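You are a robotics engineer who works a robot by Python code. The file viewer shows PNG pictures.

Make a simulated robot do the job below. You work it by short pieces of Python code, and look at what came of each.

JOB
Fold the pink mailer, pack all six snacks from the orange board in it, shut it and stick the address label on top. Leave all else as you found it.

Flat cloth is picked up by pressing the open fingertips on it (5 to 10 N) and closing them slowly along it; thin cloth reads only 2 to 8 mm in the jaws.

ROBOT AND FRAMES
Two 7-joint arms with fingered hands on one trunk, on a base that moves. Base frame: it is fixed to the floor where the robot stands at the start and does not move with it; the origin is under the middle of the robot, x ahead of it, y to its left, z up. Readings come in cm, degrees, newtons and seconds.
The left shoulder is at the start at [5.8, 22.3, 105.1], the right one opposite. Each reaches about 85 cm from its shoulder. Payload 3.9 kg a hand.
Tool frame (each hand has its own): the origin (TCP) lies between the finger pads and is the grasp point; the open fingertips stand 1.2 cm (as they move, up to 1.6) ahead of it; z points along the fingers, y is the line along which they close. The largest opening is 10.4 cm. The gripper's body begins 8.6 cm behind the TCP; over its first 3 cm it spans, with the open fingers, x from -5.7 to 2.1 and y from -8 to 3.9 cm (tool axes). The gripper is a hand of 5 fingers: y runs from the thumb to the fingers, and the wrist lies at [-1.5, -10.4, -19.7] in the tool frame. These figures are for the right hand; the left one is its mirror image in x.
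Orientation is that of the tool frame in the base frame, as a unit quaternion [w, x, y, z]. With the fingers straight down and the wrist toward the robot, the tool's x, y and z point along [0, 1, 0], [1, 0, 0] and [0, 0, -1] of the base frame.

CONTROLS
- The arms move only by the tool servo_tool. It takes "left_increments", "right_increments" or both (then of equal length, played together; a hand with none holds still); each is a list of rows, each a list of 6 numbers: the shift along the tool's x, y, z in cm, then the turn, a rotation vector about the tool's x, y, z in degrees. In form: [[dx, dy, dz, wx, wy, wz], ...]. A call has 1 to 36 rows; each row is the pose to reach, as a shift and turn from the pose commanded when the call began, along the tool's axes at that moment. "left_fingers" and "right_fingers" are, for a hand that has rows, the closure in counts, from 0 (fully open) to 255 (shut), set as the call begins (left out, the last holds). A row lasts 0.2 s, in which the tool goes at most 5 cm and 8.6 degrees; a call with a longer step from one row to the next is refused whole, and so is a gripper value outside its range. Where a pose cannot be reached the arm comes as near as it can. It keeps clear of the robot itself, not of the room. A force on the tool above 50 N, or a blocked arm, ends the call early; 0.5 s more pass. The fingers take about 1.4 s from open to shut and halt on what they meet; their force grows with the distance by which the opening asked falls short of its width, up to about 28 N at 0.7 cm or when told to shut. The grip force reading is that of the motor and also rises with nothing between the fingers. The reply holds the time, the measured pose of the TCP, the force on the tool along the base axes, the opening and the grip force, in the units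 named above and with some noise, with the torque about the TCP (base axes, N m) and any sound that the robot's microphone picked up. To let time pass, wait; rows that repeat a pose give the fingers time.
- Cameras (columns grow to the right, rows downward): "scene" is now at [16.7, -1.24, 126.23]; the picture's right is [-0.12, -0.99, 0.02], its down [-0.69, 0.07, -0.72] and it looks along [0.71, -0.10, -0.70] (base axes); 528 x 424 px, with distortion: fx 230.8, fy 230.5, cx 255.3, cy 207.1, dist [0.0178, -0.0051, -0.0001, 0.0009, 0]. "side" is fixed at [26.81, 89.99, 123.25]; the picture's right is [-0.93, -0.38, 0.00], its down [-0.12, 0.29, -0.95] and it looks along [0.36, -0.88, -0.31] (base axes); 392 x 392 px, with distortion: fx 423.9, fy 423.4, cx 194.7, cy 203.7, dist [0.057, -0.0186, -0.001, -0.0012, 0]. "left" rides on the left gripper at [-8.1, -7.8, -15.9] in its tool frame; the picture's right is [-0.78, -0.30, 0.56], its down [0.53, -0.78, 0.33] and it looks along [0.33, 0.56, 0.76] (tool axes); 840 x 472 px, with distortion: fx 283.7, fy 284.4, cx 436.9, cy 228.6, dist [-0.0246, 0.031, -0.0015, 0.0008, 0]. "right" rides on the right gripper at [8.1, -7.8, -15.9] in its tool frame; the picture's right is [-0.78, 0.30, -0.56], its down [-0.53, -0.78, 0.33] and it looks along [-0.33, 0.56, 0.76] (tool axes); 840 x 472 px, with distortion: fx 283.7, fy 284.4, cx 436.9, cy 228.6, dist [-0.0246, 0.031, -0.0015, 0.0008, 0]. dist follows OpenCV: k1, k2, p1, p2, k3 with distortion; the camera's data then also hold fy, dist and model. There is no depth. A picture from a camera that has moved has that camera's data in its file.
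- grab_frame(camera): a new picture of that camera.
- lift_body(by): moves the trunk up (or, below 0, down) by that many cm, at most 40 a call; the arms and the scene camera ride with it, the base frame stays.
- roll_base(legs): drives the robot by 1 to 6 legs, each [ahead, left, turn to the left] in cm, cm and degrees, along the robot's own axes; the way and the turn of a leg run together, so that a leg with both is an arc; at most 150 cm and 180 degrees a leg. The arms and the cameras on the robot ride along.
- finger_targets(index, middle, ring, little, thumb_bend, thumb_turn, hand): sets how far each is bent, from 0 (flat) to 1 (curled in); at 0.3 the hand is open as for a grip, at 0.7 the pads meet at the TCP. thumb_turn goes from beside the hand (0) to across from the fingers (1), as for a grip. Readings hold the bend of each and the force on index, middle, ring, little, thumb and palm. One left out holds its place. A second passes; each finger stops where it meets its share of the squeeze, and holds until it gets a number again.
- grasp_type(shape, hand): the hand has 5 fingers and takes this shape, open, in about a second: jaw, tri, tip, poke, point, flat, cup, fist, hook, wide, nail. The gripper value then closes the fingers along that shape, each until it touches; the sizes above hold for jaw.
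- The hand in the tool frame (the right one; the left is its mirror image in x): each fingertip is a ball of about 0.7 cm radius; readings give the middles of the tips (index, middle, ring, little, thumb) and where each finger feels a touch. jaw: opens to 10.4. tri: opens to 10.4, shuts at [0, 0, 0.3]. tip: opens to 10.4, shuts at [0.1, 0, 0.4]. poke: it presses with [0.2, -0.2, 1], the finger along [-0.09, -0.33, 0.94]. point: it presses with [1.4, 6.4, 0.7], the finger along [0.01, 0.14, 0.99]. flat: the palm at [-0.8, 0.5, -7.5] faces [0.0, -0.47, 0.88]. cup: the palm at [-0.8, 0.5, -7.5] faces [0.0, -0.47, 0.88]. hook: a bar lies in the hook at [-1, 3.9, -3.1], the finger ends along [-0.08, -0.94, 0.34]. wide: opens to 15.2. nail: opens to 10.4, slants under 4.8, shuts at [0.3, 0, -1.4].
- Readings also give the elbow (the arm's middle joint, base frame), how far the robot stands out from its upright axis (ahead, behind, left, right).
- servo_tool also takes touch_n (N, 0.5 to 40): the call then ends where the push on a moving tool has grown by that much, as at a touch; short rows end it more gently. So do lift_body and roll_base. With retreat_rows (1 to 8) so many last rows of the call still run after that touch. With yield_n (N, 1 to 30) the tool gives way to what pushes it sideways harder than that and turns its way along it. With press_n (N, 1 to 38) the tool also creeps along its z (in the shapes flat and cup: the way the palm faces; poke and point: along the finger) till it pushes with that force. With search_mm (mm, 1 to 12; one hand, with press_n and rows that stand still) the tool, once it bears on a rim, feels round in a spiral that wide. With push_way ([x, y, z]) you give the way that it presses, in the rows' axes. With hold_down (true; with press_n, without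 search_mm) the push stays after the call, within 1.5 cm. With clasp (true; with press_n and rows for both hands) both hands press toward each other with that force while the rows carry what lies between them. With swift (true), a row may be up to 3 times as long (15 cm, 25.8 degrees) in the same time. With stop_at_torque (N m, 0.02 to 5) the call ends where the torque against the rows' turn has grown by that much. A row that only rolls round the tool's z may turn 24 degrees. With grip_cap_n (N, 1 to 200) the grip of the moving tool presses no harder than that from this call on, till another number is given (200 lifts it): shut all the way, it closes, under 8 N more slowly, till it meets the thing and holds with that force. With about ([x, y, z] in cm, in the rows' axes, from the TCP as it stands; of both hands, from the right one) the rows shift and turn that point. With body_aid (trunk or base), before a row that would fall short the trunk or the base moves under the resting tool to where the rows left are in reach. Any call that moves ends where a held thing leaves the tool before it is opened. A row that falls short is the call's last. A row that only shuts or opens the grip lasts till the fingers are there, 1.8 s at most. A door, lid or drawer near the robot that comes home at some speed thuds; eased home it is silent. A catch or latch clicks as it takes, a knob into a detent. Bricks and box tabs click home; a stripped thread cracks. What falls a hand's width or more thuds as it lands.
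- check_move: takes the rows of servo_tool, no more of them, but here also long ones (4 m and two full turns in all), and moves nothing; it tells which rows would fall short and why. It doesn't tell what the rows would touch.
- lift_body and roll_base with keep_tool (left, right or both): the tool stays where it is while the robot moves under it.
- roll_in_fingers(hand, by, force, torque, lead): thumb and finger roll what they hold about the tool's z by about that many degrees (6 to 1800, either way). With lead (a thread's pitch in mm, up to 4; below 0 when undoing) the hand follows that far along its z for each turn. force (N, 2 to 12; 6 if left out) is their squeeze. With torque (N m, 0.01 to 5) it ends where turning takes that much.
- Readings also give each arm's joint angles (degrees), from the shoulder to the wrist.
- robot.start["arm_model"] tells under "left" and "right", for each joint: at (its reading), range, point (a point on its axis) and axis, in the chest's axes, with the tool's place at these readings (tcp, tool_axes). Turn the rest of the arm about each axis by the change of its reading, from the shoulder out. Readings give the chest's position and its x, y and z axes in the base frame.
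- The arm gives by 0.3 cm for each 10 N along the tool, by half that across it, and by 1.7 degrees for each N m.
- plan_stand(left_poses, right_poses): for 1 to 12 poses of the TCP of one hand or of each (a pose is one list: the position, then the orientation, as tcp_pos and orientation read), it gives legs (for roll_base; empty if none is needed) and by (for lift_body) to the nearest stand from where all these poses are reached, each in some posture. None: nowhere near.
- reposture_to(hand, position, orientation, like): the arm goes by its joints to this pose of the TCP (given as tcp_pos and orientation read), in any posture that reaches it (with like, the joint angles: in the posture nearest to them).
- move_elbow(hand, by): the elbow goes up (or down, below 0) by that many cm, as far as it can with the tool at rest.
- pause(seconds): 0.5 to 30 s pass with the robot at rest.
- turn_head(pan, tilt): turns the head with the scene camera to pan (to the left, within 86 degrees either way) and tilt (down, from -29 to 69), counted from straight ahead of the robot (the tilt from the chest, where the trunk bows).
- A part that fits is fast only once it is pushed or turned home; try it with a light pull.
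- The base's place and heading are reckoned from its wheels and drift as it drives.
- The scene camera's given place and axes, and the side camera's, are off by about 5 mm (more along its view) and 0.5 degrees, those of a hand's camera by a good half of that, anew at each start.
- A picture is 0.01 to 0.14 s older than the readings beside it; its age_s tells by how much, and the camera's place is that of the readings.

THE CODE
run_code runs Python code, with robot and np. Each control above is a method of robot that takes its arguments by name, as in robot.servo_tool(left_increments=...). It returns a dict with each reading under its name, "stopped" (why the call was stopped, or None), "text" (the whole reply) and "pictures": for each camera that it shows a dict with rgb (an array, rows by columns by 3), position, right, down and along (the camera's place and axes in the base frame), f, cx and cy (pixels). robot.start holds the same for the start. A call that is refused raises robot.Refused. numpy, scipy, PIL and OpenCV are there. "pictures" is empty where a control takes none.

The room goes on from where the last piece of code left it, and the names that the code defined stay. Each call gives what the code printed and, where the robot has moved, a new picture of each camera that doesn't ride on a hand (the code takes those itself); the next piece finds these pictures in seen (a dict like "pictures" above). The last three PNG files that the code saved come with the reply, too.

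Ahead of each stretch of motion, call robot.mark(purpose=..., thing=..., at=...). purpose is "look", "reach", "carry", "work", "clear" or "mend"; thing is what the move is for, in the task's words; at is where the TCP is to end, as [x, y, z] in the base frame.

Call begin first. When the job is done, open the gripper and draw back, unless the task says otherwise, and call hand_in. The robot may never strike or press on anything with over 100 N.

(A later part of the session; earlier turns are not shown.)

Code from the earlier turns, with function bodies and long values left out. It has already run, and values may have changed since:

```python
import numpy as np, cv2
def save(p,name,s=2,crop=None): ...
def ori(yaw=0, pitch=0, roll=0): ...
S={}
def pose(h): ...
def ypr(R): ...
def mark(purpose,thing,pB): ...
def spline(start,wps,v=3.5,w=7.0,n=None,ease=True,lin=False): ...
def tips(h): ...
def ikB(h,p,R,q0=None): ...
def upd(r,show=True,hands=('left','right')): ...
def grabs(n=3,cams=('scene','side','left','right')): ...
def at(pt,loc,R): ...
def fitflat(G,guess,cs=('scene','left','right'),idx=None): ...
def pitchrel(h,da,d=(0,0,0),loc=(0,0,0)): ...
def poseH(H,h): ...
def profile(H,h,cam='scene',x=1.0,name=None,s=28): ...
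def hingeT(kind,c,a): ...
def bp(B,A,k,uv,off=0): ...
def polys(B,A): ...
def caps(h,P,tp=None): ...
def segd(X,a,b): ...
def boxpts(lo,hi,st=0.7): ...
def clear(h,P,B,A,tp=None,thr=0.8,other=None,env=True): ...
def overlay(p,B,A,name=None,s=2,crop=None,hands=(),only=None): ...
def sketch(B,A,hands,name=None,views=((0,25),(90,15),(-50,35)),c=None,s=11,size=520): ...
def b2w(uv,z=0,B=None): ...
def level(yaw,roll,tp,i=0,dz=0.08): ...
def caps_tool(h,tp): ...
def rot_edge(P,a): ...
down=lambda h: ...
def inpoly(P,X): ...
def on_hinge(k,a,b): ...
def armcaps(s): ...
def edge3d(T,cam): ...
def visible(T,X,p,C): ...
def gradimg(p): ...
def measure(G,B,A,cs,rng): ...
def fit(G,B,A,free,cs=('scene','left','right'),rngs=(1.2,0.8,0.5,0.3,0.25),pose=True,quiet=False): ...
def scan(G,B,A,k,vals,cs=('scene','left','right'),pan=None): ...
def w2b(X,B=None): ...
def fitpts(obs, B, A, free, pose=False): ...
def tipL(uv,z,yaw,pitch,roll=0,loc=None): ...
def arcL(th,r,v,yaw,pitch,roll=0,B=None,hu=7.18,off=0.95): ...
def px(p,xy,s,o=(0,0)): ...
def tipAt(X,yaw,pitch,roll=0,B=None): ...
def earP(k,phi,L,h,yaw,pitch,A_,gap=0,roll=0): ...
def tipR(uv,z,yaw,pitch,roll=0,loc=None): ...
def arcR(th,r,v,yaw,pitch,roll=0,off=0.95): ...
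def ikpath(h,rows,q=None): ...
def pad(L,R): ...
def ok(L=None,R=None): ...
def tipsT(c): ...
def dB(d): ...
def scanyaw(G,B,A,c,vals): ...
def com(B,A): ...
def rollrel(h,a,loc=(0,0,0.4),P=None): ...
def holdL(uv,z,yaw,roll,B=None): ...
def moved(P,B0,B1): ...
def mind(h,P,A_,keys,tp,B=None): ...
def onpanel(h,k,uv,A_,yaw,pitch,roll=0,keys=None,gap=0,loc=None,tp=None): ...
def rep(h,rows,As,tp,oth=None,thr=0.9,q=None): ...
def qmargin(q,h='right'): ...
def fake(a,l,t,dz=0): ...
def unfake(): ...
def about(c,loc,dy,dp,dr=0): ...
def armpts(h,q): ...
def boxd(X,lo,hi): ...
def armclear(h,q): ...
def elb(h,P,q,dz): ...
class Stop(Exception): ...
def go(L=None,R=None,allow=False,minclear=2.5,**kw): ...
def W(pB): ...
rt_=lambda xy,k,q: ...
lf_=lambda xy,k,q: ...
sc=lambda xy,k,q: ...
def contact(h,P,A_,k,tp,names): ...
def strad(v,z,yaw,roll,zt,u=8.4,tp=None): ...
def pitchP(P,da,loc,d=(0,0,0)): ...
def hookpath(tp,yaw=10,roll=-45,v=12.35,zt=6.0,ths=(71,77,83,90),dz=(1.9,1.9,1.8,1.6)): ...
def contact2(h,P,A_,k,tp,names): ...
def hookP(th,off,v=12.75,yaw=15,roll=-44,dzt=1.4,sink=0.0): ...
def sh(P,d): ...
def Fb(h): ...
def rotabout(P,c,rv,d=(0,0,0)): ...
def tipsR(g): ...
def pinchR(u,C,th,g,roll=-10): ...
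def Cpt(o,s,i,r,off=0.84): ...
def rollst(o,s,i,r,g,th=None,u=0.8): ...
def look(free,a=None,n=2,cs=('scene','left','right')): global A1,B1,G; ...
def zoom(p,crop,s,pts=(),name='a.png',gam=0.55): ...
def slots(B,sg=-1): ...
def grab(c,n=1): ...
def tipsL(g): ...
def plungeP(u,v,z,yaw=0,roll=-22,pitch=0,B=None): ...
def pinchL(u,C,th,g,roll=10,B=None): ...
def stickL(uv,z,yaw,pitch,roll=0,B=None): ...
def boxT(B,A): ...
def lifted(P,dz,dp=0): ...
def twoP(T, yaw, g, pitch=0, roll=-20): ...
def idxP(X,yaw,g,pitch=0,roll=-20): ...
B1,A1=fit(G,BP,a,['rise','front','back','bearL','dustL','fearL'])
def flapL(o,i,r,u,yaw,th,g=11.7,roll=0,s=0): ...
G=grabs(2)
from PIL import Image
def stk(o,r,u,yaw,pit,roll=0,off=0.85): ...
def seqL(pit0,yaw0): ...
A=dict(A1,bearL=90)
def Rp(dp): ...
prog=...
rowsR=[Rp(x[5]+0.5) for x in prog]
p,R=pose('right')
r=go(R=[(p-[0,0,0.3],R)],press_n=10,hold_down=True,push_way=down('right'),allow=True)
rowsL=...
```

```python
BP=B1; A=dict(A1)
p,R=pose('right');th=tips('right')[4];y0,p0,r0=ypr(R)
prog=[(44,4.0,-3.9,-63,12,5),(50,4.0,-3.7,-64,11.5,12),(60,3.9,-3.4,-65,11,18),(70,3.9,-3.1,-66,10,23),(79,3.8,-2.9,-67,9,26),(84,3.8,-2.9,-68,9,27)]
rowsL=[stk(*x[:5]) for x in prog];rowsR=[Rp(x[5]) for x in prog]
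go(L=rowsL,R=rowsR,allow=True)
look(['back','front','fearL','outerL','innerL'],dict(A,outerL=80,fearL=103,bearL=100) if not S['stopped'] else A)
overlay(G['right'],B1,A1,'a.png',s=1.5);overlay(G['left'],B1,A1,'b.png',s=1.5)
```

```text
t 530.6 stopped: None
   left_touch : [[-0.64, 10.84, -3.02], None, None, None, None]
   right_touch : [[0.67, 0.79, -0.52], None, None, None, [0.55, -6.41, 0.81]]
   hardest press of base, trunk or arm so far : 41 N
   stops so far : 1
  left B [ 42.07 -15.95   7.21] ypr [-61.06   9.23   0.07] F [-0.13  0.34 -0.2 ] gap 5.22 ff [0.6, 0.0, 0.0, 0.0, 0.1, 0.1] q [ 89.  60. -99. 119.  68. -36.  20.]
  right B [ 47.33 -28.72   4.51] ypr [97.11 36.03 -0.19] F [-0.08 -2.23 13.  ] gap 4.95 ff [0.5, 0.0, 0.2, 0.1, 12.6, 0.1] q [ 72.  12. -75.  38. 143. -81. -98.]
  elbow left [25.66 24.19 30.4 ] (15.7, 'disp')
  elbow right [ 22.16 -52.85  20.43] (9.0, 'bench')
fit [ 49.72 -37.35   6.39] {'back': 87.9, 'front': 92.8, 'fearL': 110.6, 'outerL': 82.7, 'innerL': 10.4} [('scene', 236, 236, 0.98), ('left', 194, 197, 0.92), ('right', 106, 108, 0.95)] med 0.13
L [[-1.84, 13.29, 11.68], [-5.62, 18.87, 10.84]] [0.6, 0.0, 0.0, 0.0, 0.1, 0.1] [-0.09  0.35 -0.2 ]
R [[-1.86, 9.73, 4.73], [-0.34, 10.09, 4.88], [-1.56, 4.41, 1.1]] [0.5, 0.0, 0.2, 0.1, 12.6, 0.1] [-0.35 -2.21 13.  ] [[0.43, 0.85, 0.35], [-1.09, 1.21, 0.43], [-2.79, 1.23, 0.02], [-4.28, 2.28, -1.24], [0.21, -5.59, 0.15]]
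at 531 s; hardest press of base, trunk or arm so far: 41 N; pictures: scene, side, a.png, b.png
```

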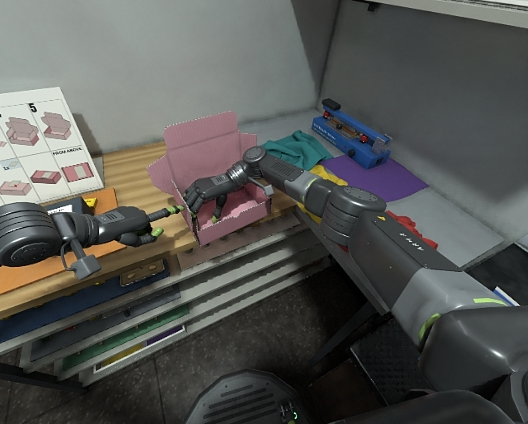

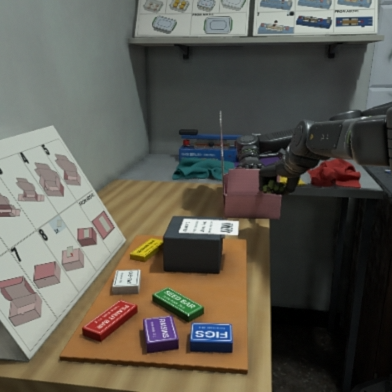

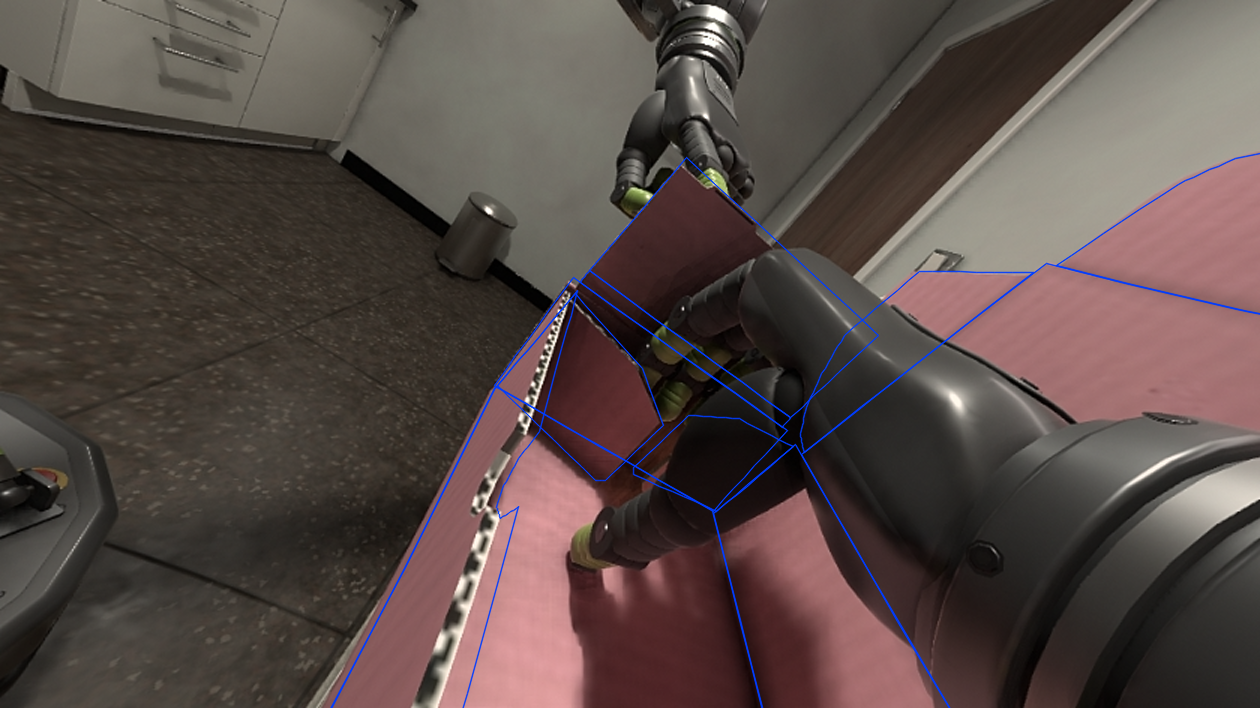

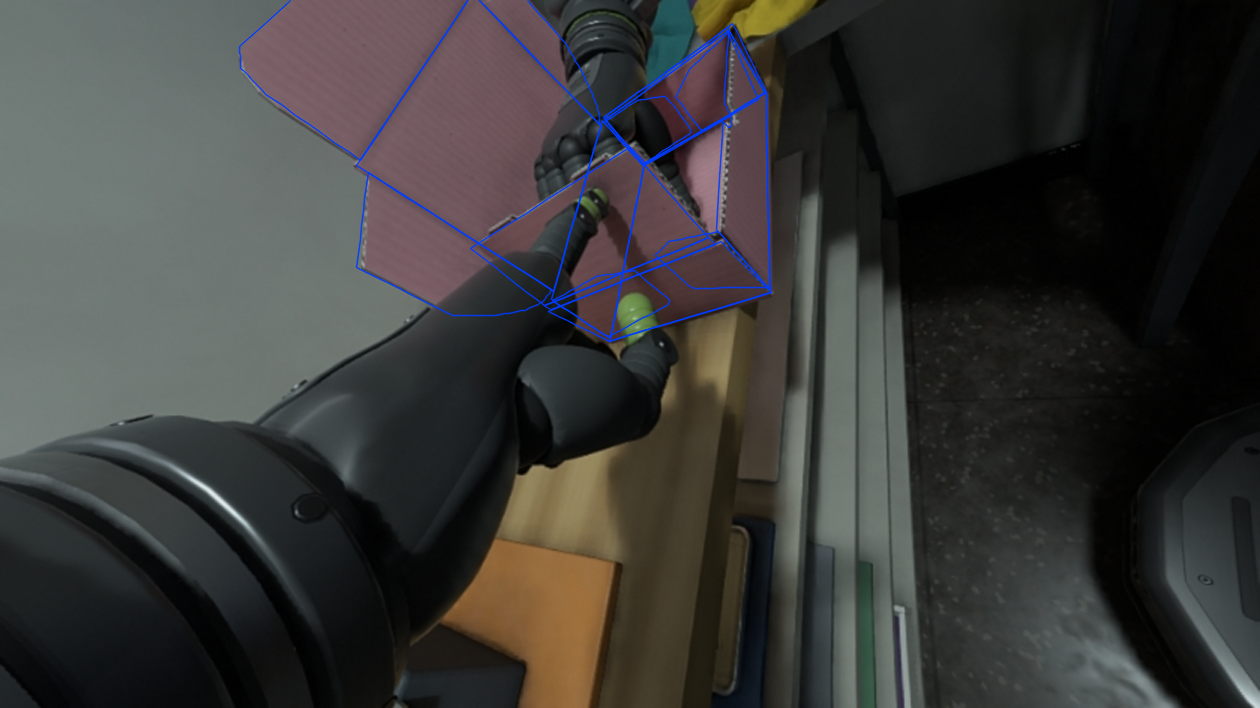

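```python
BP=B1; A=dict(A1,bearL=105)
TPS=np.array(S['left_fingertips']);IL=TPS[0].copy()
Ar=dict(A,outerL=47,innerL=8,fearL=82,bearL=82)
def stk2(o,i,r,u,yaw,pit,roll=0,off=0.85):
    C=Cpt(o,0,i,r,off);return stickL((u,-C[0]),C[1],yaw,pit,roll)
PLs=stickL((-1.2,23.2),11.3,-80,22,6)
rowsL=spline(pose('left'),[stk2(68,10,4.3,-1.8,-70,11),stk2(53,9,4.6,-1.7,-73,15,2),PLs],v=2.8)
for P in rowsL: print(w2b(P[0]+P[1]@IL),clear('left',P,BP,Ar,thr=1.5))
print('end stick',clear('left',PLs,BP,Ar,thr=3),'tip',clear('left',PLs,BP,Ar,tp=tipsL(11.7),thr=3),w2b(tipsL(11.7)@PLs[1].T+PLs[0])[[0,4]])
print([np.round(x[0]) for x in ikpath('left',rowsL)][-1])
p,R=pose('right');y0,p0,r0=ypr(R);tR=S['right_fingertips']
PH=at(b2w((-0.6,-5.3),0.95),tR[4],ori(90+BP[2],27,0))
nL=len(rowsL)
wr=[(p+[0,0,2.6]+dB((0,0.2)),R),(p+[0,0,3.6]+dB((0.2,-2.5)),ori(y0,p0-3,0)),(PH[0]+[0,0,2.2]+dB((0,1.0)),PH[1]),(PH[0]+[0,0,0.2],PH[1])]
rowsR=[(p,R)]*3+spline((p,R),wr,v=2.8)
rep('right',rowsR,[dict(Ar,fearL=110,bearL=110)]*len(rowsR),tR,thr=1.0)
print(armclear('right',ikpath('right',rowsR)[-1][0]),nL,len(rowsR))
for i in (45,70,90,113,129): print(i,mind('right',PH,dict(A,outerL=90,innerL=i),['innerL'],None))
```

```text
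[-1.84 14.54 11.3 ] {'innerL:thumb2': -0.74, 'innerL:middle1': 0.68, 'innerL:middle2': 0.83}
[-1.8  16.83 10.2 ] {'innerL:index2': -0.13, 'innerL:index1': 0.07}
[-1.71 19.25  9.72] {'innerL:index2': -0.75}
[-1.44 21.94 10.62] {'innerL:index2': 1.12}
[-1.2 23.2 11.3] {}
end stick {'innerL:index2': 2.47, 'disp:little1': 2.67, 'disp:little2': 2.69} tip {'table:thumb2': 1.97, 'disp:little2': 2.77, 'disp:little1': 2.91} [[-0.96 26.02  6.9 ]
 [-2.4  36.8   2.59]]
[ 72.  75. -89. 108. 129. -26. -67.]
[-1.86  9.73  4.73] [ 71.  11. -73.  36. 141. -83. -98.] 0.0 {'fearL:index2': -0.47, 'bearL:little2': 0.01, 'bearL:ring2': 0.03, 'base:thumb2': 0.17, 'fearL:middle2': 0.43, 'table:thumb2': 0.43, 'bearL:middle2': 0.95}
[-1.86  9.73  4.73] [ 71.  11. -71.  36. 140. -83. -98.] 0.0 {'fearL:index2': -0.47, 'bearL:little2': 0.01, 'bearL:ring2': 0.03, 'base:thumb2': 0.17, 'fearL:middle2': 0.43, 'table:thumb2': 0.43, 'bearL:middle2': 0.95}
[-1.86  9.73  4.73] [ 70.  11. -70.  36. 138. -83. -97.] 0.0 {'fearL:index2': -0.47, 'bearL:little2': 0.01, 'bearL:ring2': 0.03, 'base:thumb2': 0.17, 'fearL:middle2': 0.43, 'table:thumb2': 0.43, 'bearL:middle2': 0.95}
[-1.86  9.88  5.9 ] [ 70.  12. -68.  39. 137. -83. -95.] 0.0 {'fearL:index2': -0.15, 'bearL:ring2': 0.5, 'fearL:middle2': 1.0}
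[-1.81  9.24  7.88] [ 72.  13. -67.  42. 135. -83. -92.] 0.0 {}
[-1.62  6.94  8.27] [ 73.  14. -66.  39. 134. -86. -92.] 0.0 {}
[-1.27  4.66  7.74] [ 74.  13. -66.  34. 132. -89. -94.] 0.0 {}
[-0.92  2.55  6.7 ] [ 76.  11. -66.  27. 130. -92. -97.] 0.0 {}
[-0.81  0.95  5.  ] [  77.    8.  -66.   18.  128.  -95. -103.] 0.0 {}
[-0.82  0.53  3.9 ] [  76.    4.  -54.    9.  115.  -98. -107.] 0.1 {'base:thumb2': 0.22, 'table:thumb2': 0.46}
(9.6, 'grey') 5 10
45 (np.float64(5.433178702928761), 'innerL:ring1')
70 (np.float64(2.9988511817365615), 'innerL:ring1')
90 (np.float64(2.3022843906028565), 'innerL:middle1')
113 (np.float64(3.304109894570386), 'innerL:middle2')
129 (np.float64(4.419369843744924), 'innerL:middle2')
at 531 s; hardest press of base, trunk or arm so far: 41 N; pictures: none, as the robot has not moved
```

```python
for uv,yw,pt in [((-2,-4.5),70,24),((-2.2,-4.5),60,20),((-2.5,-4.5),50,15),((-2.5,-5),40,10),((-2,-3.5),60,20)]:
    P=at(b2w(uv,0.95),tR[4],ori(yw+BP[2],pt,0));q=ikpath('right',spline(pose('right'),[P]))[-1][0]
    print(uv,yw,pt,np.round(q),armclear('right',q),clear('right',P,BP,Ar,thr=2),[round(mind('right',P,dict(A,outerL=90,innerL=i),['innerL'],None)[0],1) for i in (70,90,113)])
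```

```text
(-2, -4.5) 70 24 [ 70.  27. -72.  57. 129. -62. -80.] (10.3, 'grey') {'base:thumb2': 0.03, 'table:thumb2': 0.31} [np.float64(2.9), np.float64(1.8), np.float64(2.8)]
(-2.2, -4.5) 60 20 [ 71.  31. -77.  66. 123. -49. -66.] (11.5, 'grey') {'base:thumb2': 0.0, 'table:thumb2': 0.28, 'lid:little1': 1.26, 'back:little2': 1.41, 'lid:little2': 1.41, 'back:little1': 1.92} [np.float64(3.3), np.float64(2.0), np.float64(2.7)]
(-2.5, -4.5) 50 15 [ 75.  33. -84.  73. 113. -40. -48.] (13.0, 'grey') {'base:thumb2': 0.02, 'table:thumb2': 0.3, 'lid:little1': 0.57, 'lid:little2': 0.72, 'back:little2': 0.79, 'back:little1': 1.01, 'back:ring1': 1.34} [np.float64(3.5), np.float64(2.4), np.float64(2.7)]
(-2.5, -5) 40 10 [ 81.  33. -93.  75. 102. -34. -26.] (14.3, 'bench') {'lid:little1': -0.25, 'lid:little2': -0.1, 'back:little1': -0.06, 'back:little2': -0.05, 'base:thumb2': 0.02, 'table:thumb2': 0.26, 'back:ring1': 0.3} [np.float64(4.4), np.float64(3.6), np.float64(3.7)]
(-2, -3.5) 60 20 [ 72.  30. -77.  67. 123. -48. -65.] (11.8, 'grey') {'base:thumb2': 0.03, 'table:thumb2': 0.27, 'lid:little1': 1.07, 'back:little2': 1.21, 'lid:little2': 1.21, 'back:little1': 1.78} [np.float64(2.4), np.float64(1.0), np.float64(1.8)]
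at 531 s; hardest press of base, trunk or arm so far: 41 N; pictures: none, as the robot has not moved
```

```python
import re
PH=at(b2w((-2,-5),0.95),tR[4],ori(68+BP[2],24,0))
p,R=pose('right')
wr=[(p+[0,0,2.9]+dB((0,0.2)),R),(p+[0,0,4.0]+dB((0.2,-2.5)),ori(y0-6,p0-3,0)),(PH[0]+[0,0,2.6]+dB((0,1.0)),ori(71+BP[2],25,0)),(PH[0]+[0,0,0.3],PH[1])]
rowsR=[(p,R)]*3+spline((p,R),wr,v=2.8)
print([clear('right',P,BP,Ar,thr=0.8) for P in rowsR[4:]])
mark('reach','floor of the pink mailer, to hold it down',PH[0])
r=go(L=rowsL,R=rowsR,allow=True)
if r['stopped'] and 'held thing' in r['stopped']:
    rest=[w for w in wr if w[0][2]>pose('right')[0][2]+0.5 or w is wr[-1] or w is wr[-2]]
    go(L=spline(pose('left'),[PLs]),R=spline(pose('right'),rest,v=2.8))
look(['back','front','fearL','bearL','outerL','innerL'],Ar)
overlay(G['right'],B1,A1,'a.png',s=1.5);overlay(G['left'],B1,A1,'b.png',s=1.5)
```

```text
[{}, {}, {}, {}, {}, {'base:thumb2': 0.32, 'table:thumb2': 0.6}]
t 532.9 stopped: stopped in row 6 (right hand): the held thing left the tool; the commanded pose is now the measured one
   hardest press of base, trunk or arm so far : 41 N
   stops so far : 1
  left B [44.16 -6.77  4.55] ypr [-72.42  21.01   4.92] F [-0.31 -0.03  0.7 ] gap 4.8 ff [0.1, 0.0, 0.1, 0.1, 0.0, 0.0] q [ 69.  75. -85. 110. 122. -26. -59.]
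  right B [ 47.47 -28.47   6.18] ypr [95.97 36.25  0.03] F [ 0.47 -0.21  0.2 ] gap 5.41 ff [0.1, 0.0, 0.0, 0.0, 0.0, 0.0] q [ 71.  14. -70.  43. 140. -80. -94.]
  elbow left [18.26 29.94 27.86] (9.7, 'disp')
  elbow right [ 21.43 -54.49  20.43] (10.7, 'bench')
t 534.4 stopped: None
   hardest press of base, trunk or arm so far : 41 N
   stops so far : 1
  left B [44.58 -6.28  5.07] ypr [-73.86  22.05   6.13] F [-1.03 -0.49  0.5 ] gap 4.76 ff [0.1, 0.0, 0.1, 0.0, 0.0, 0.0] q [ 68.  75. -83. 108. 127. -27. -65.]
  right B [ 49.67 -37.93   3.76] ypr [74.4  23.79  0.08] F [0.24 1.07 0.  ] gap 5.41 ff [0.1, 0.1, 0.0, 0.1, 0.1, 0.0] q [ 72.  30. -76.  60. 132. -58. -79.]
  elbow left [18.12 29.67 27.67] (9.5, 'disp')
  elbow right [ 17.1  -62.14  21.59] (10.6, 'grey')
fit [ 49.75 -37.78   7.18] {'back': 88.2, 'front': 92.8, 'fearL': 86.7, 'bearL': 80.8, 'outerL': 36.9, 'innerL': 28.9} [('scene', 347, 363, 0.9), ('left', 234, 238, 0.9), ('right', 252, 259, 0.82)] med 0.17
L [[-1.81, 23.82, 10.79], [-2.9, 29.62, 9.05]] [0.1, 0.0, 0.1, 0.0, 0.0, 0.0] [-1.08 -0.37  0.5 ]
R [[-0.22, 1.17, 3.86], [1.4, 0.61, 3.85], [-2.18, -4.98, 1.25]] [0.1, 0.1, 0.0, 0.1, 0.1, 0.0] [0.36 1.04 0.  ] [[0.62, 1.11, 0.38], [-1.09, 1.21, 0.43], [-2.79, 1.23, 0.02], [-4.28, 2.28, -1.24], [0.04, -5.83, 0.17]]
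at 534 s; hardest press of base, trunk or arm so far: 41 N; pictures: scene, side, a.png, b.png
```

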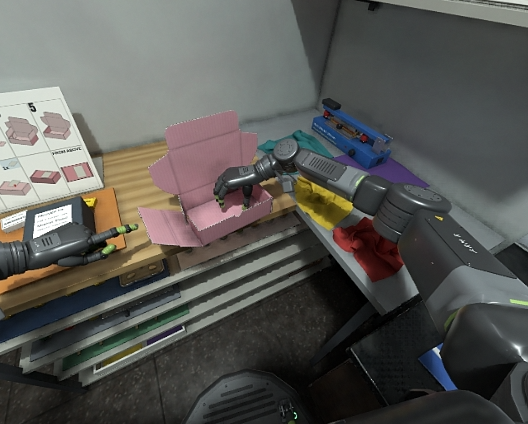

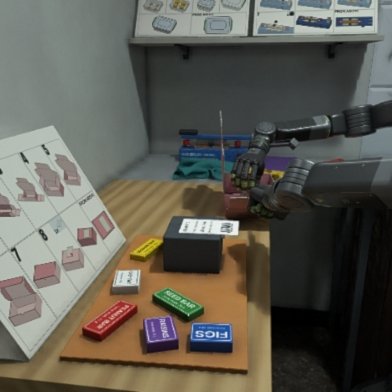

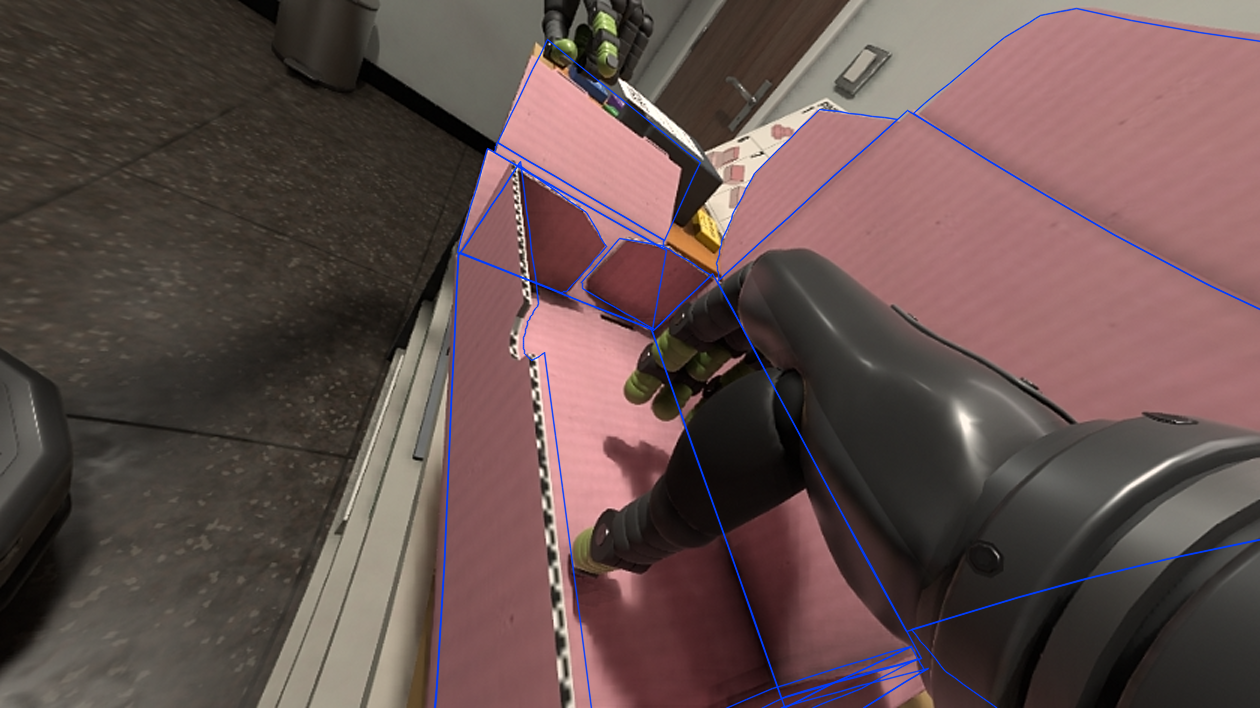

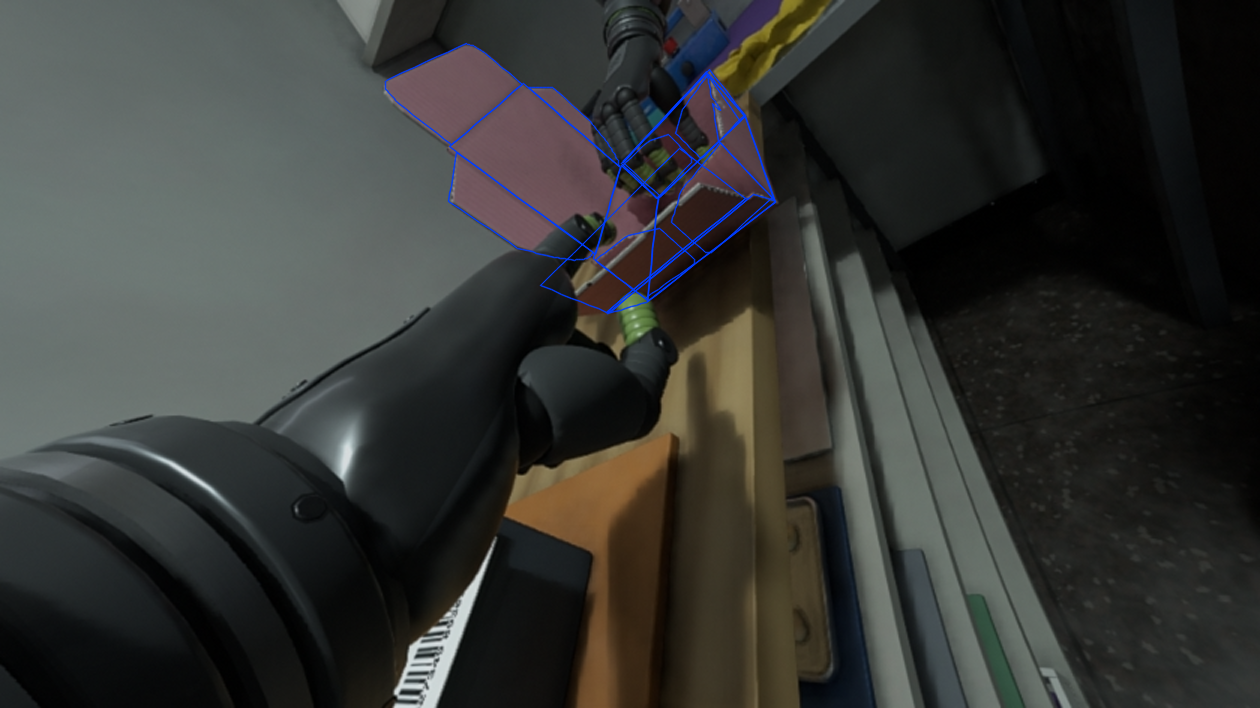

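```python
B1,A1=fit(G,B1,dict(A1,outerL=38,innerL=6),['back','front','fearL','bearL','outerL','innerL'])
overlay(G['right'],B1,A1,'a.png',s=4,crop=(280,10,520,250));overlay(G['left'],B1,A1,'b.png',s=4,crop=(320,30,540,230))
zoom(G['right'],(280,10,520,250),4,name='c.png')
```

```text
fit [ 49.76 -37.8    7.1 ] {'back': 88.3, 'front': 92.7, 'fearL': 86.7, 'bearL': 80.7, 'outerL': 38.4, 'innerL': 2.9} [('scene', 346, 346, 0.99), ('left', 246, 249, 0.96), ('right', 231, 238, 0.9)] med 0.15
at 534 s; hardest press of base, trunk or arm so far: 41 N; pictures: a.png, b.png, c.png
```

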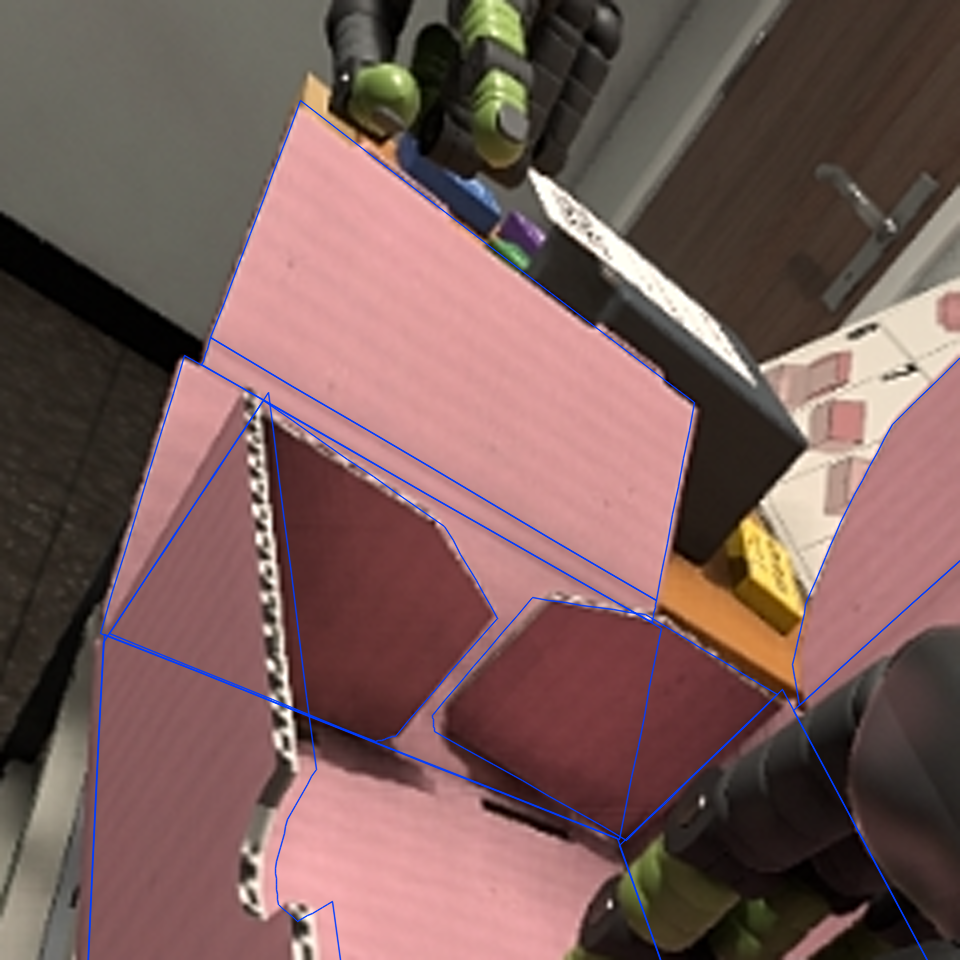

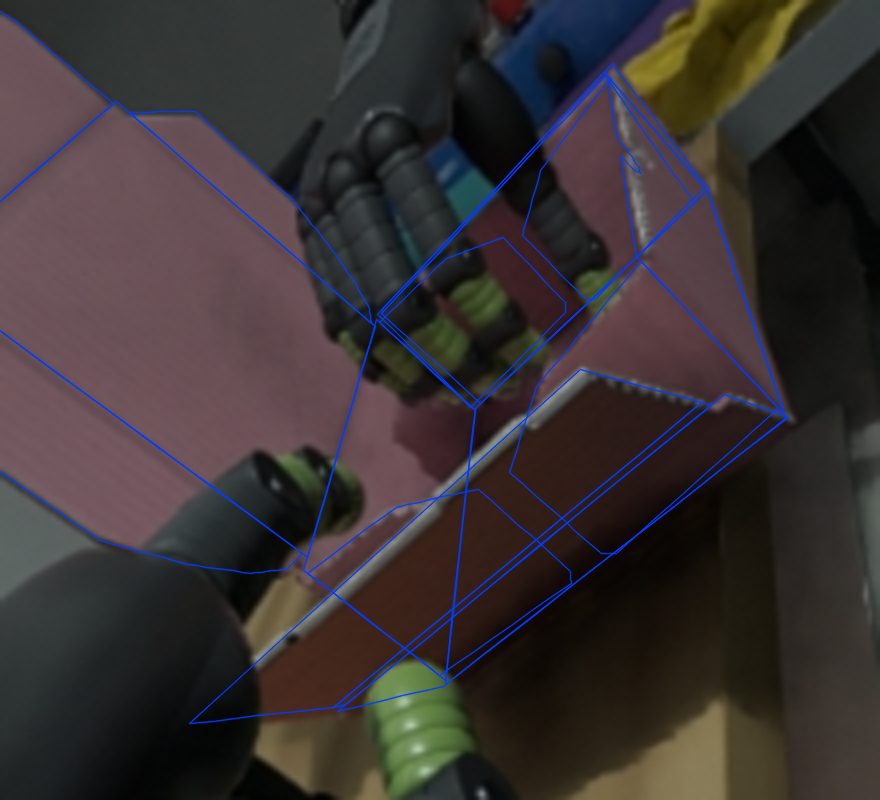

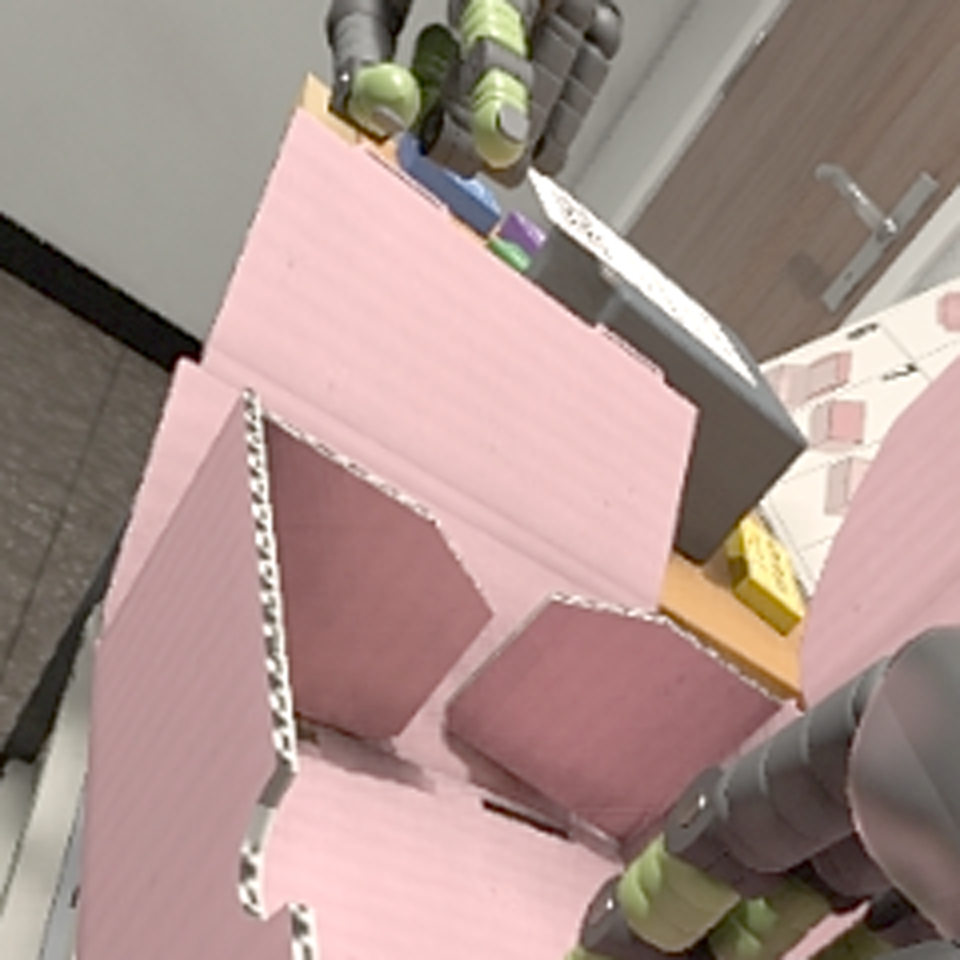

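```python
BP=B1; A=dict(A1)
p,R=pose('right')
mark('work','floor of the pink mailer, held down',p-[0,0,0.4])
go(R=[(p-[0,0,0.5],R)],press_n=12,hold_down=True,push_way=down('right'),allow=True)
upd(robot.grasp_type(shape='tip',hand='left'))
from scipy.optimize import brentq
def pinL(u,C,th,g,roll=10,yaw=-90): return at(b2w((u,-C[0]),C[1]),tipsL(g)[0],ori(yaw+BP[2],th,roll))
def contact(o,i,r,u,th,g,yaw,roll=10,s=0):
    a=dict(A,outerL=o,innerL=i,stripL=s)
    for off in np.arange(3.0,0.7,-0.05):
        P=pinL(u,Cpt(o,s,i,r,off),th,g,roll,yaw);d=mind('left',P,a,['innerL'],tipsL(g))
        if d[0]<-0.12: break
    return P,a,off,d
PRG=[(38,3,5.2,-0.3,40,-80),(50,3,5.1,0,40,-82),(62,4,4.9,0.3,40,-85),(75,5,4.7,0.6,40,-88),(88,8,4.5,0.8,40,-90),(90,28,4.4,0.8,38,-90),(90,50,4.3,0.8,34,-90),(90,74,4.15,0.8,28,-90)]
q=None
for o,i,r,u,th,yw in PRG:
    P,a,off,d=contact(o,i,r,u,th,6.5,yw);q=ikB('left',*P,q0=q)[0]
    print(o,i,round(off,2),d[1],w2b(tipsL(6.5)@P[1].T+P[0])[[0,4]].round(1).tolist(),np.round(q),armclear('left',q),clear('left',P,BP,a,tp=tipsL(6.5),thr=1.5,other=caps('right',pose('right'))))
```

```text
t 535.1 stopped: None
   right_still pressing with : 12
   right_touch : [None, None, None, None, [0.66, -6.38, 0.82]]
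   hardest press of base, trunk or arm so far : 41 N
   stops so far : 1
  left B [44.47 -6.19  5.01] ypr [-73.95  22.18   6.24] F [ 0.39 -0.09  0.4 ] gap 4.76 ff [0.0, 0.1, 0.0, 0.0, 0.0, 0.1] q [ 67.  75. -83. 108. 127. -27. -66.]
  right B [ 49.78 -38.05   3.35] ypr [74.36 23.21 -0.16] F [-0.85 -0.12 12.9 ] gap 5.34 ff [0.0, 0.0, 0.1, 0.0, 12.1, 0.0] q [ 72.  29. -76.  59. 131. -59. -79.]
  elbow right [ 17.07 -62.07  21.5 ] (10.5, 'grey')
t 536.0 stopped: None
   right_still pressing with : 12
   right_touch : [None, None, None, None, [0.51, -6.4, 0.87]]
   hardest press of base, trunk or arm so far : 41 N
   stops so far : 1
  left B [44.51 -6.22  4.98] ypr [-73.97  22.16   6.13] F [-0.2   0.04 -0.8 ] gap 9.91 ff [0.0, 0.0, 0.0, 0.0, 0.1, 0.1] q [ 68.  75. -83. 108. 127. -27. -65.]
  right B [ 49.81 -38.04   3.32] ypr [74.38 22.85 -0.06] F [-1.89 -0.2  11.7 ] gap 5.36 ff [0.0, 0.1, 0.0, 0.1, 11.9, 0.1] q [ 72.  29. -76.  59. 131. -59. -79.]
38 3 1.7 innerL:index2 [[-0.3, 22.0, 6.7], [-0.5, 27.1, 2.6]] [  45.   64.  -63.  103.  152.  -22. -100.] (5.5, 'disp') {'innerL:index2': -0.04, 'innerL:index1': 1.17, 'innerL:middle1': 1.36}
50 3 1.35 innerL:index2 [[-0.0, 20.1, 8.9], [0.0, 25.1, 4.8]] [ 51.  62. -65. 103. 146. -23. -92.] (5.6, 'disp') {'innerL:index2': -0.04, 'innerL:index1': 1.4}
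62 4 1.05 innerL:index2 [[0.3, 17.6, 10.5], [0.6, 22.7, 6.5]] [ 56.  58. -67. 100. 142. -25. -86.] (5.5, 'disp') {'innerL:index2': -0.0, 'innerL:index1': 1.49}
75 5 0.9 innerL:index2 [[0.6, 14.9, 11.6], [1.1, 19.9, 7.5]] [ 59.  54. -68.  96. 139. -28. -83.] (5.4, 'disp') {'innerL:index2': -0.04}
88 8 0.95 innerL:index2 [[0.8, 12.0, 11.9], [1.5, 17.0, 7.8]] [ 61.  49. -68.  93. 137. -30. -81.] (5.2, 'disp') {'innerL:index2': -0.04}
90 28 0.95 innerL:index2 [[0.8, 10.1, 11.7], [1.5, 15.2, 7.8]] [ 65.  46. -72.  92. 132. -28. -75.] (5.9, 'disp') {'innerL:index2': -0.03}
90 50 0.95 innerL:index2 [[0.8, 8.6, 10.8], [1.4, 14.0, 7.3]] [ 70.  44. -78.  92. 126. -26. -67.] (7.1, 'disp') {'innerL:index2': -0.02}
90 74 0.95 innerL:index2 [[0.8, 7.6, 9.4], [1.3, 13.3, 6.4]] [ 78.  42. -87.  92. 119. -23. -56.] (8.7, 'disp') {'innerL:index2': -0.03, 'bearL:thumb2': 0.65, 'outerL:thumb2': 0.95, 'stripL:thumb2': 0.96, 'innerL:thumb2': 1.28}
at 536 s; hardest press of base, trunk or arm so far: 41 N; pictures: scene, side
```

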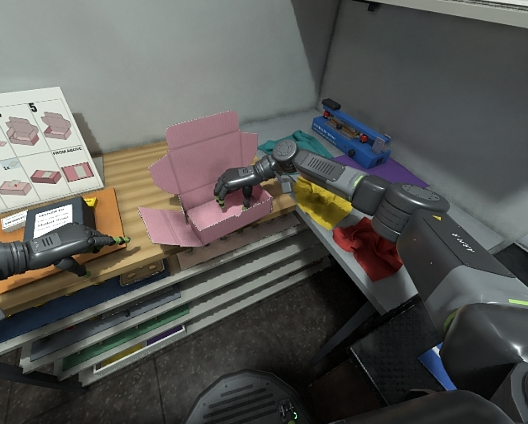

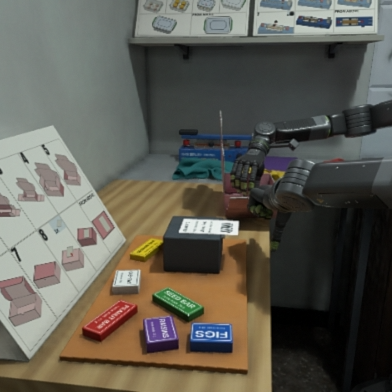

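```python
PRG=[(38,3,5.1,-0.4,36,-80),(50,3,5.0,0,38,-82),(62,4,4.9,0.3,39,-85),(75,5,4.7,0.6,39,-88),(88,8,4.5,0.8,39,-90),(90,28,4.4,0.8,37,-90),(90,50,4.3,0.8,33,-90),(90,74,4.15,0.8,28,-90)]
W_=[]
for o,i,r,u,th,yw in PRG:
    P,a,off,d=contact(o,i,r,u,th,6.5,yw);W_.append(pinL(u,Cpt(o,0,i,r,max(0.84,off-0.11)),th,6.5,10,yw))
appr=spline(pose('left'),[(W_[0][0]+dB((0,0.7,0.1)),W_[0][1])],n=4)
rows=appr+spline(appr[-1],W_,v=2.0)
print(len(rows),[round(min(list(clear('left',P,BP,A,tp=tipsL(g),thr=3).values())+[3]),1) for P,g in zip(appr,(11,9.5,8,6.5))])
mark('work','left inner wall of the pink mailer',W_[-1][0])
go(L=rows,lf=133,allow=True)
look(['back','front','outerL','stripL','innerL','dustL'],dict(A,outerL=90,innerL=74,fearL=90,bearL=90))
overlay(G['right'],B1,A1,'a.png',s=3,crop=(260,0,600,280));overlay(G['left'],B1,A1,'b.png',s=1.5)
```

```text
14 [1.9, 1.9, 1.0, 0.6]
t 539.3 stopped: None
   left_touch : [[-0.19, 3.63, 1.21], None, None, None, None]
   right_still pressing with : 12
   right_touch : [None, None, None, None, [0.63, -6.42, 0.78]]
   hardest press of base, trunk or arm so far : 41 N
   stops so far : 1
  left B [ 49.62 -27.21   8.27] ypr [-82.5   28.2   10.21] F [0.16 1.19 1.8 ] gap 5.07 ff [2.1, 0.1, 0.1, 0.0, 0.1, 0.0] q [ 81.  43. -92.  92. 123. -21. -58.]
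  right B [ 49.78 -37.96   3.34] ypr [74.49 22.96 -0.08] F [-1.31 -0.84 11.7 ] gap 5.26 ff [0.1, 0.0, 0.0, 0.0, 11.9, 0.0] q [ 72.  29. -76.  60. 131. -59. -78.]
  elbow left [31.31 16.51 26.02] (8.7, 'disp')
fit [ 49.68 -37.72   7.29] {'back': 88.2, 'front': 92.5, 'outerL': 88.7, 'stripL': 31.1, 'innerL': 40.5, 'dustL': -2.4} [('scene', 284, 285, 0.98), ('left', 257, 274, 0.8), ('right', 249, 255, 0.92)] med 0.25
L [[1.21, 7.33, 9.44], [1.63, 13.17, 6.47]] [2.1, 0.1, 0.1, 0.0, 0.1, 0.0] [0.31 1.16 1.8 ]
R [[-0.05, 1.07, 3.42], [1.57, 0.51, 3.42], [-2.13, -4.9, 0.99]] [0.1, 0.0, 0.0, 0.0, 11.9, 0.0] [-1.4  -0.67 11.7 ] [[0.62, 1.11, 0.38], [-1.09, 1.21, 0.43], [-2.79, 1.23, 0.02], [-4.28, 2.28, -1.24], [0.23, -5.65, 0.16]]
at 539 s; hardest press of base, trunk or arm so far: 41 N; pictures: scene, side, a.png, b.png
```

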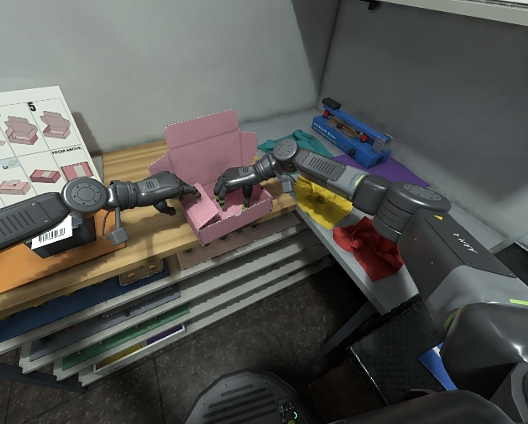

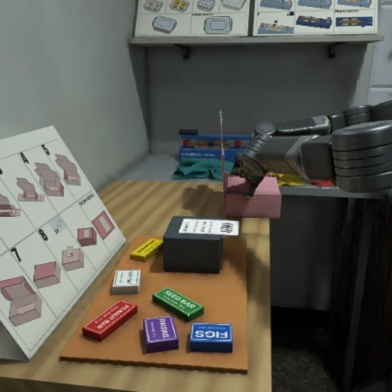

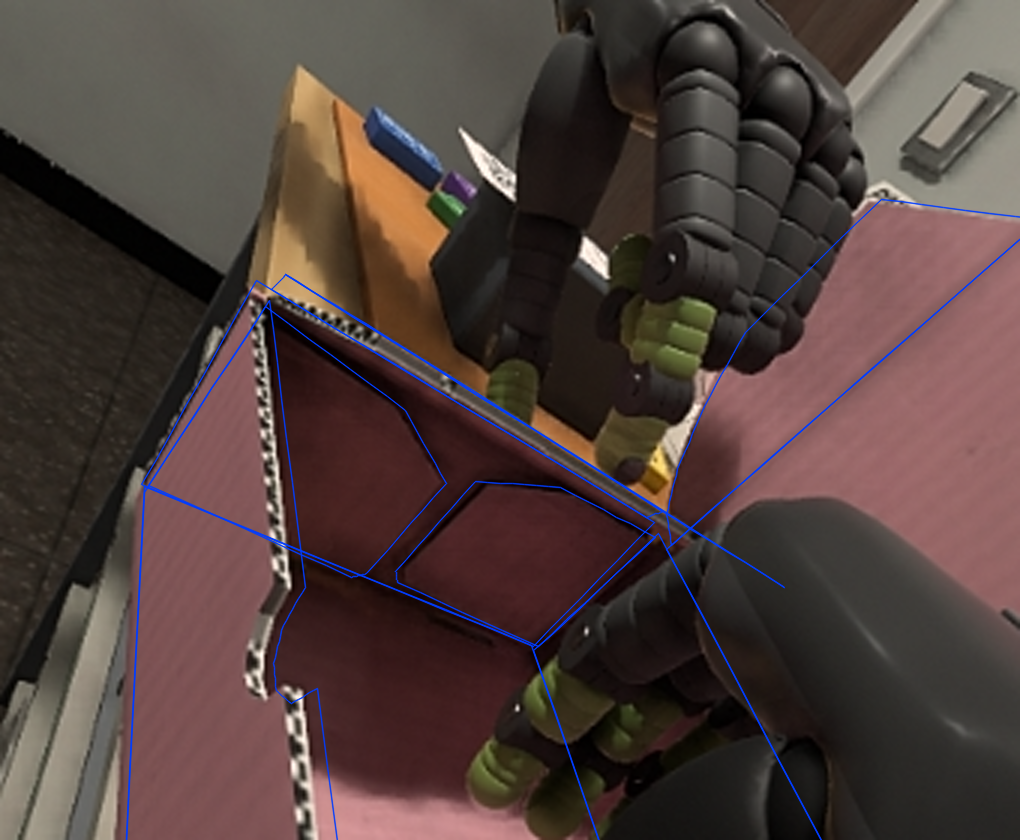

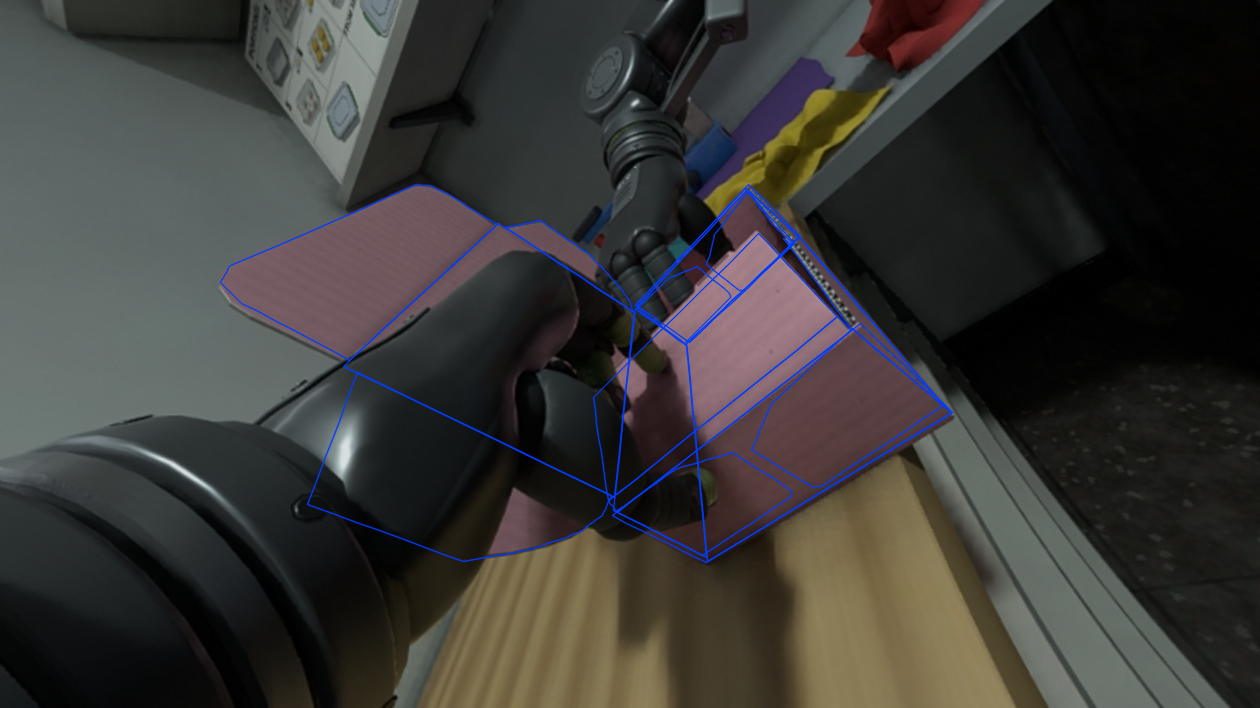

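```python
BP=B1
for s0 in (0,30,60):
    B2,A2=fit(G,B1,dict(A1,stripL=s0,innerL=72-s0*1.1),['outerL','stripL','innerL'],pose=False)
G=grabs(4)
a=zoom(G['left'],(470,130,660,320),5,name='a.png',gam=0.7)
b=zoom(G['right'],(320,70,410,160),10,name='b.png',gam=0.6)
ims=[overlay(G['left'],B1,dict(A1,stripL=s,innerL=i),None,s=6,crop=(490,140,600,240),only=['outerL','stripL','innerL']) for s,i in ((0,75),(62,5))]
Image.fromarray(np.hstack(ims)).save('c.png')
```

```text
fit [ 49.68 -37.72   7.29] {'outerL': 88.9, 'stripL': 0.1, 'innerL': 72.1} [('scene', 264, 270, 0.93), ('left', 249, 266, 0.79), ('right', 230, 235, 0.92)] med 0.29
fit [ 49.68 -37.72   7.29] {'outerL': 88.0, 'stripL': 68.2, 'innerL': 0.8} [('scene', 266, 267, 0.98), ('left', 246, 264, 0.82), ('right', 235, 238, 0.93)] med 0.25
fit [ 49.68 -37.72   7.29] {'outerL': 88.4, 'stripL': 69.0, 'innerL': -0.8} [('scene', 266, 267, 0.98), ('left', 247, 264, 0.81), ('right', 236, 238, 0.93)] med 0.25
at 539 s; hardest press of base, trunk or arm so far: 41 N; pictures: a.png, b.png, c.png
```

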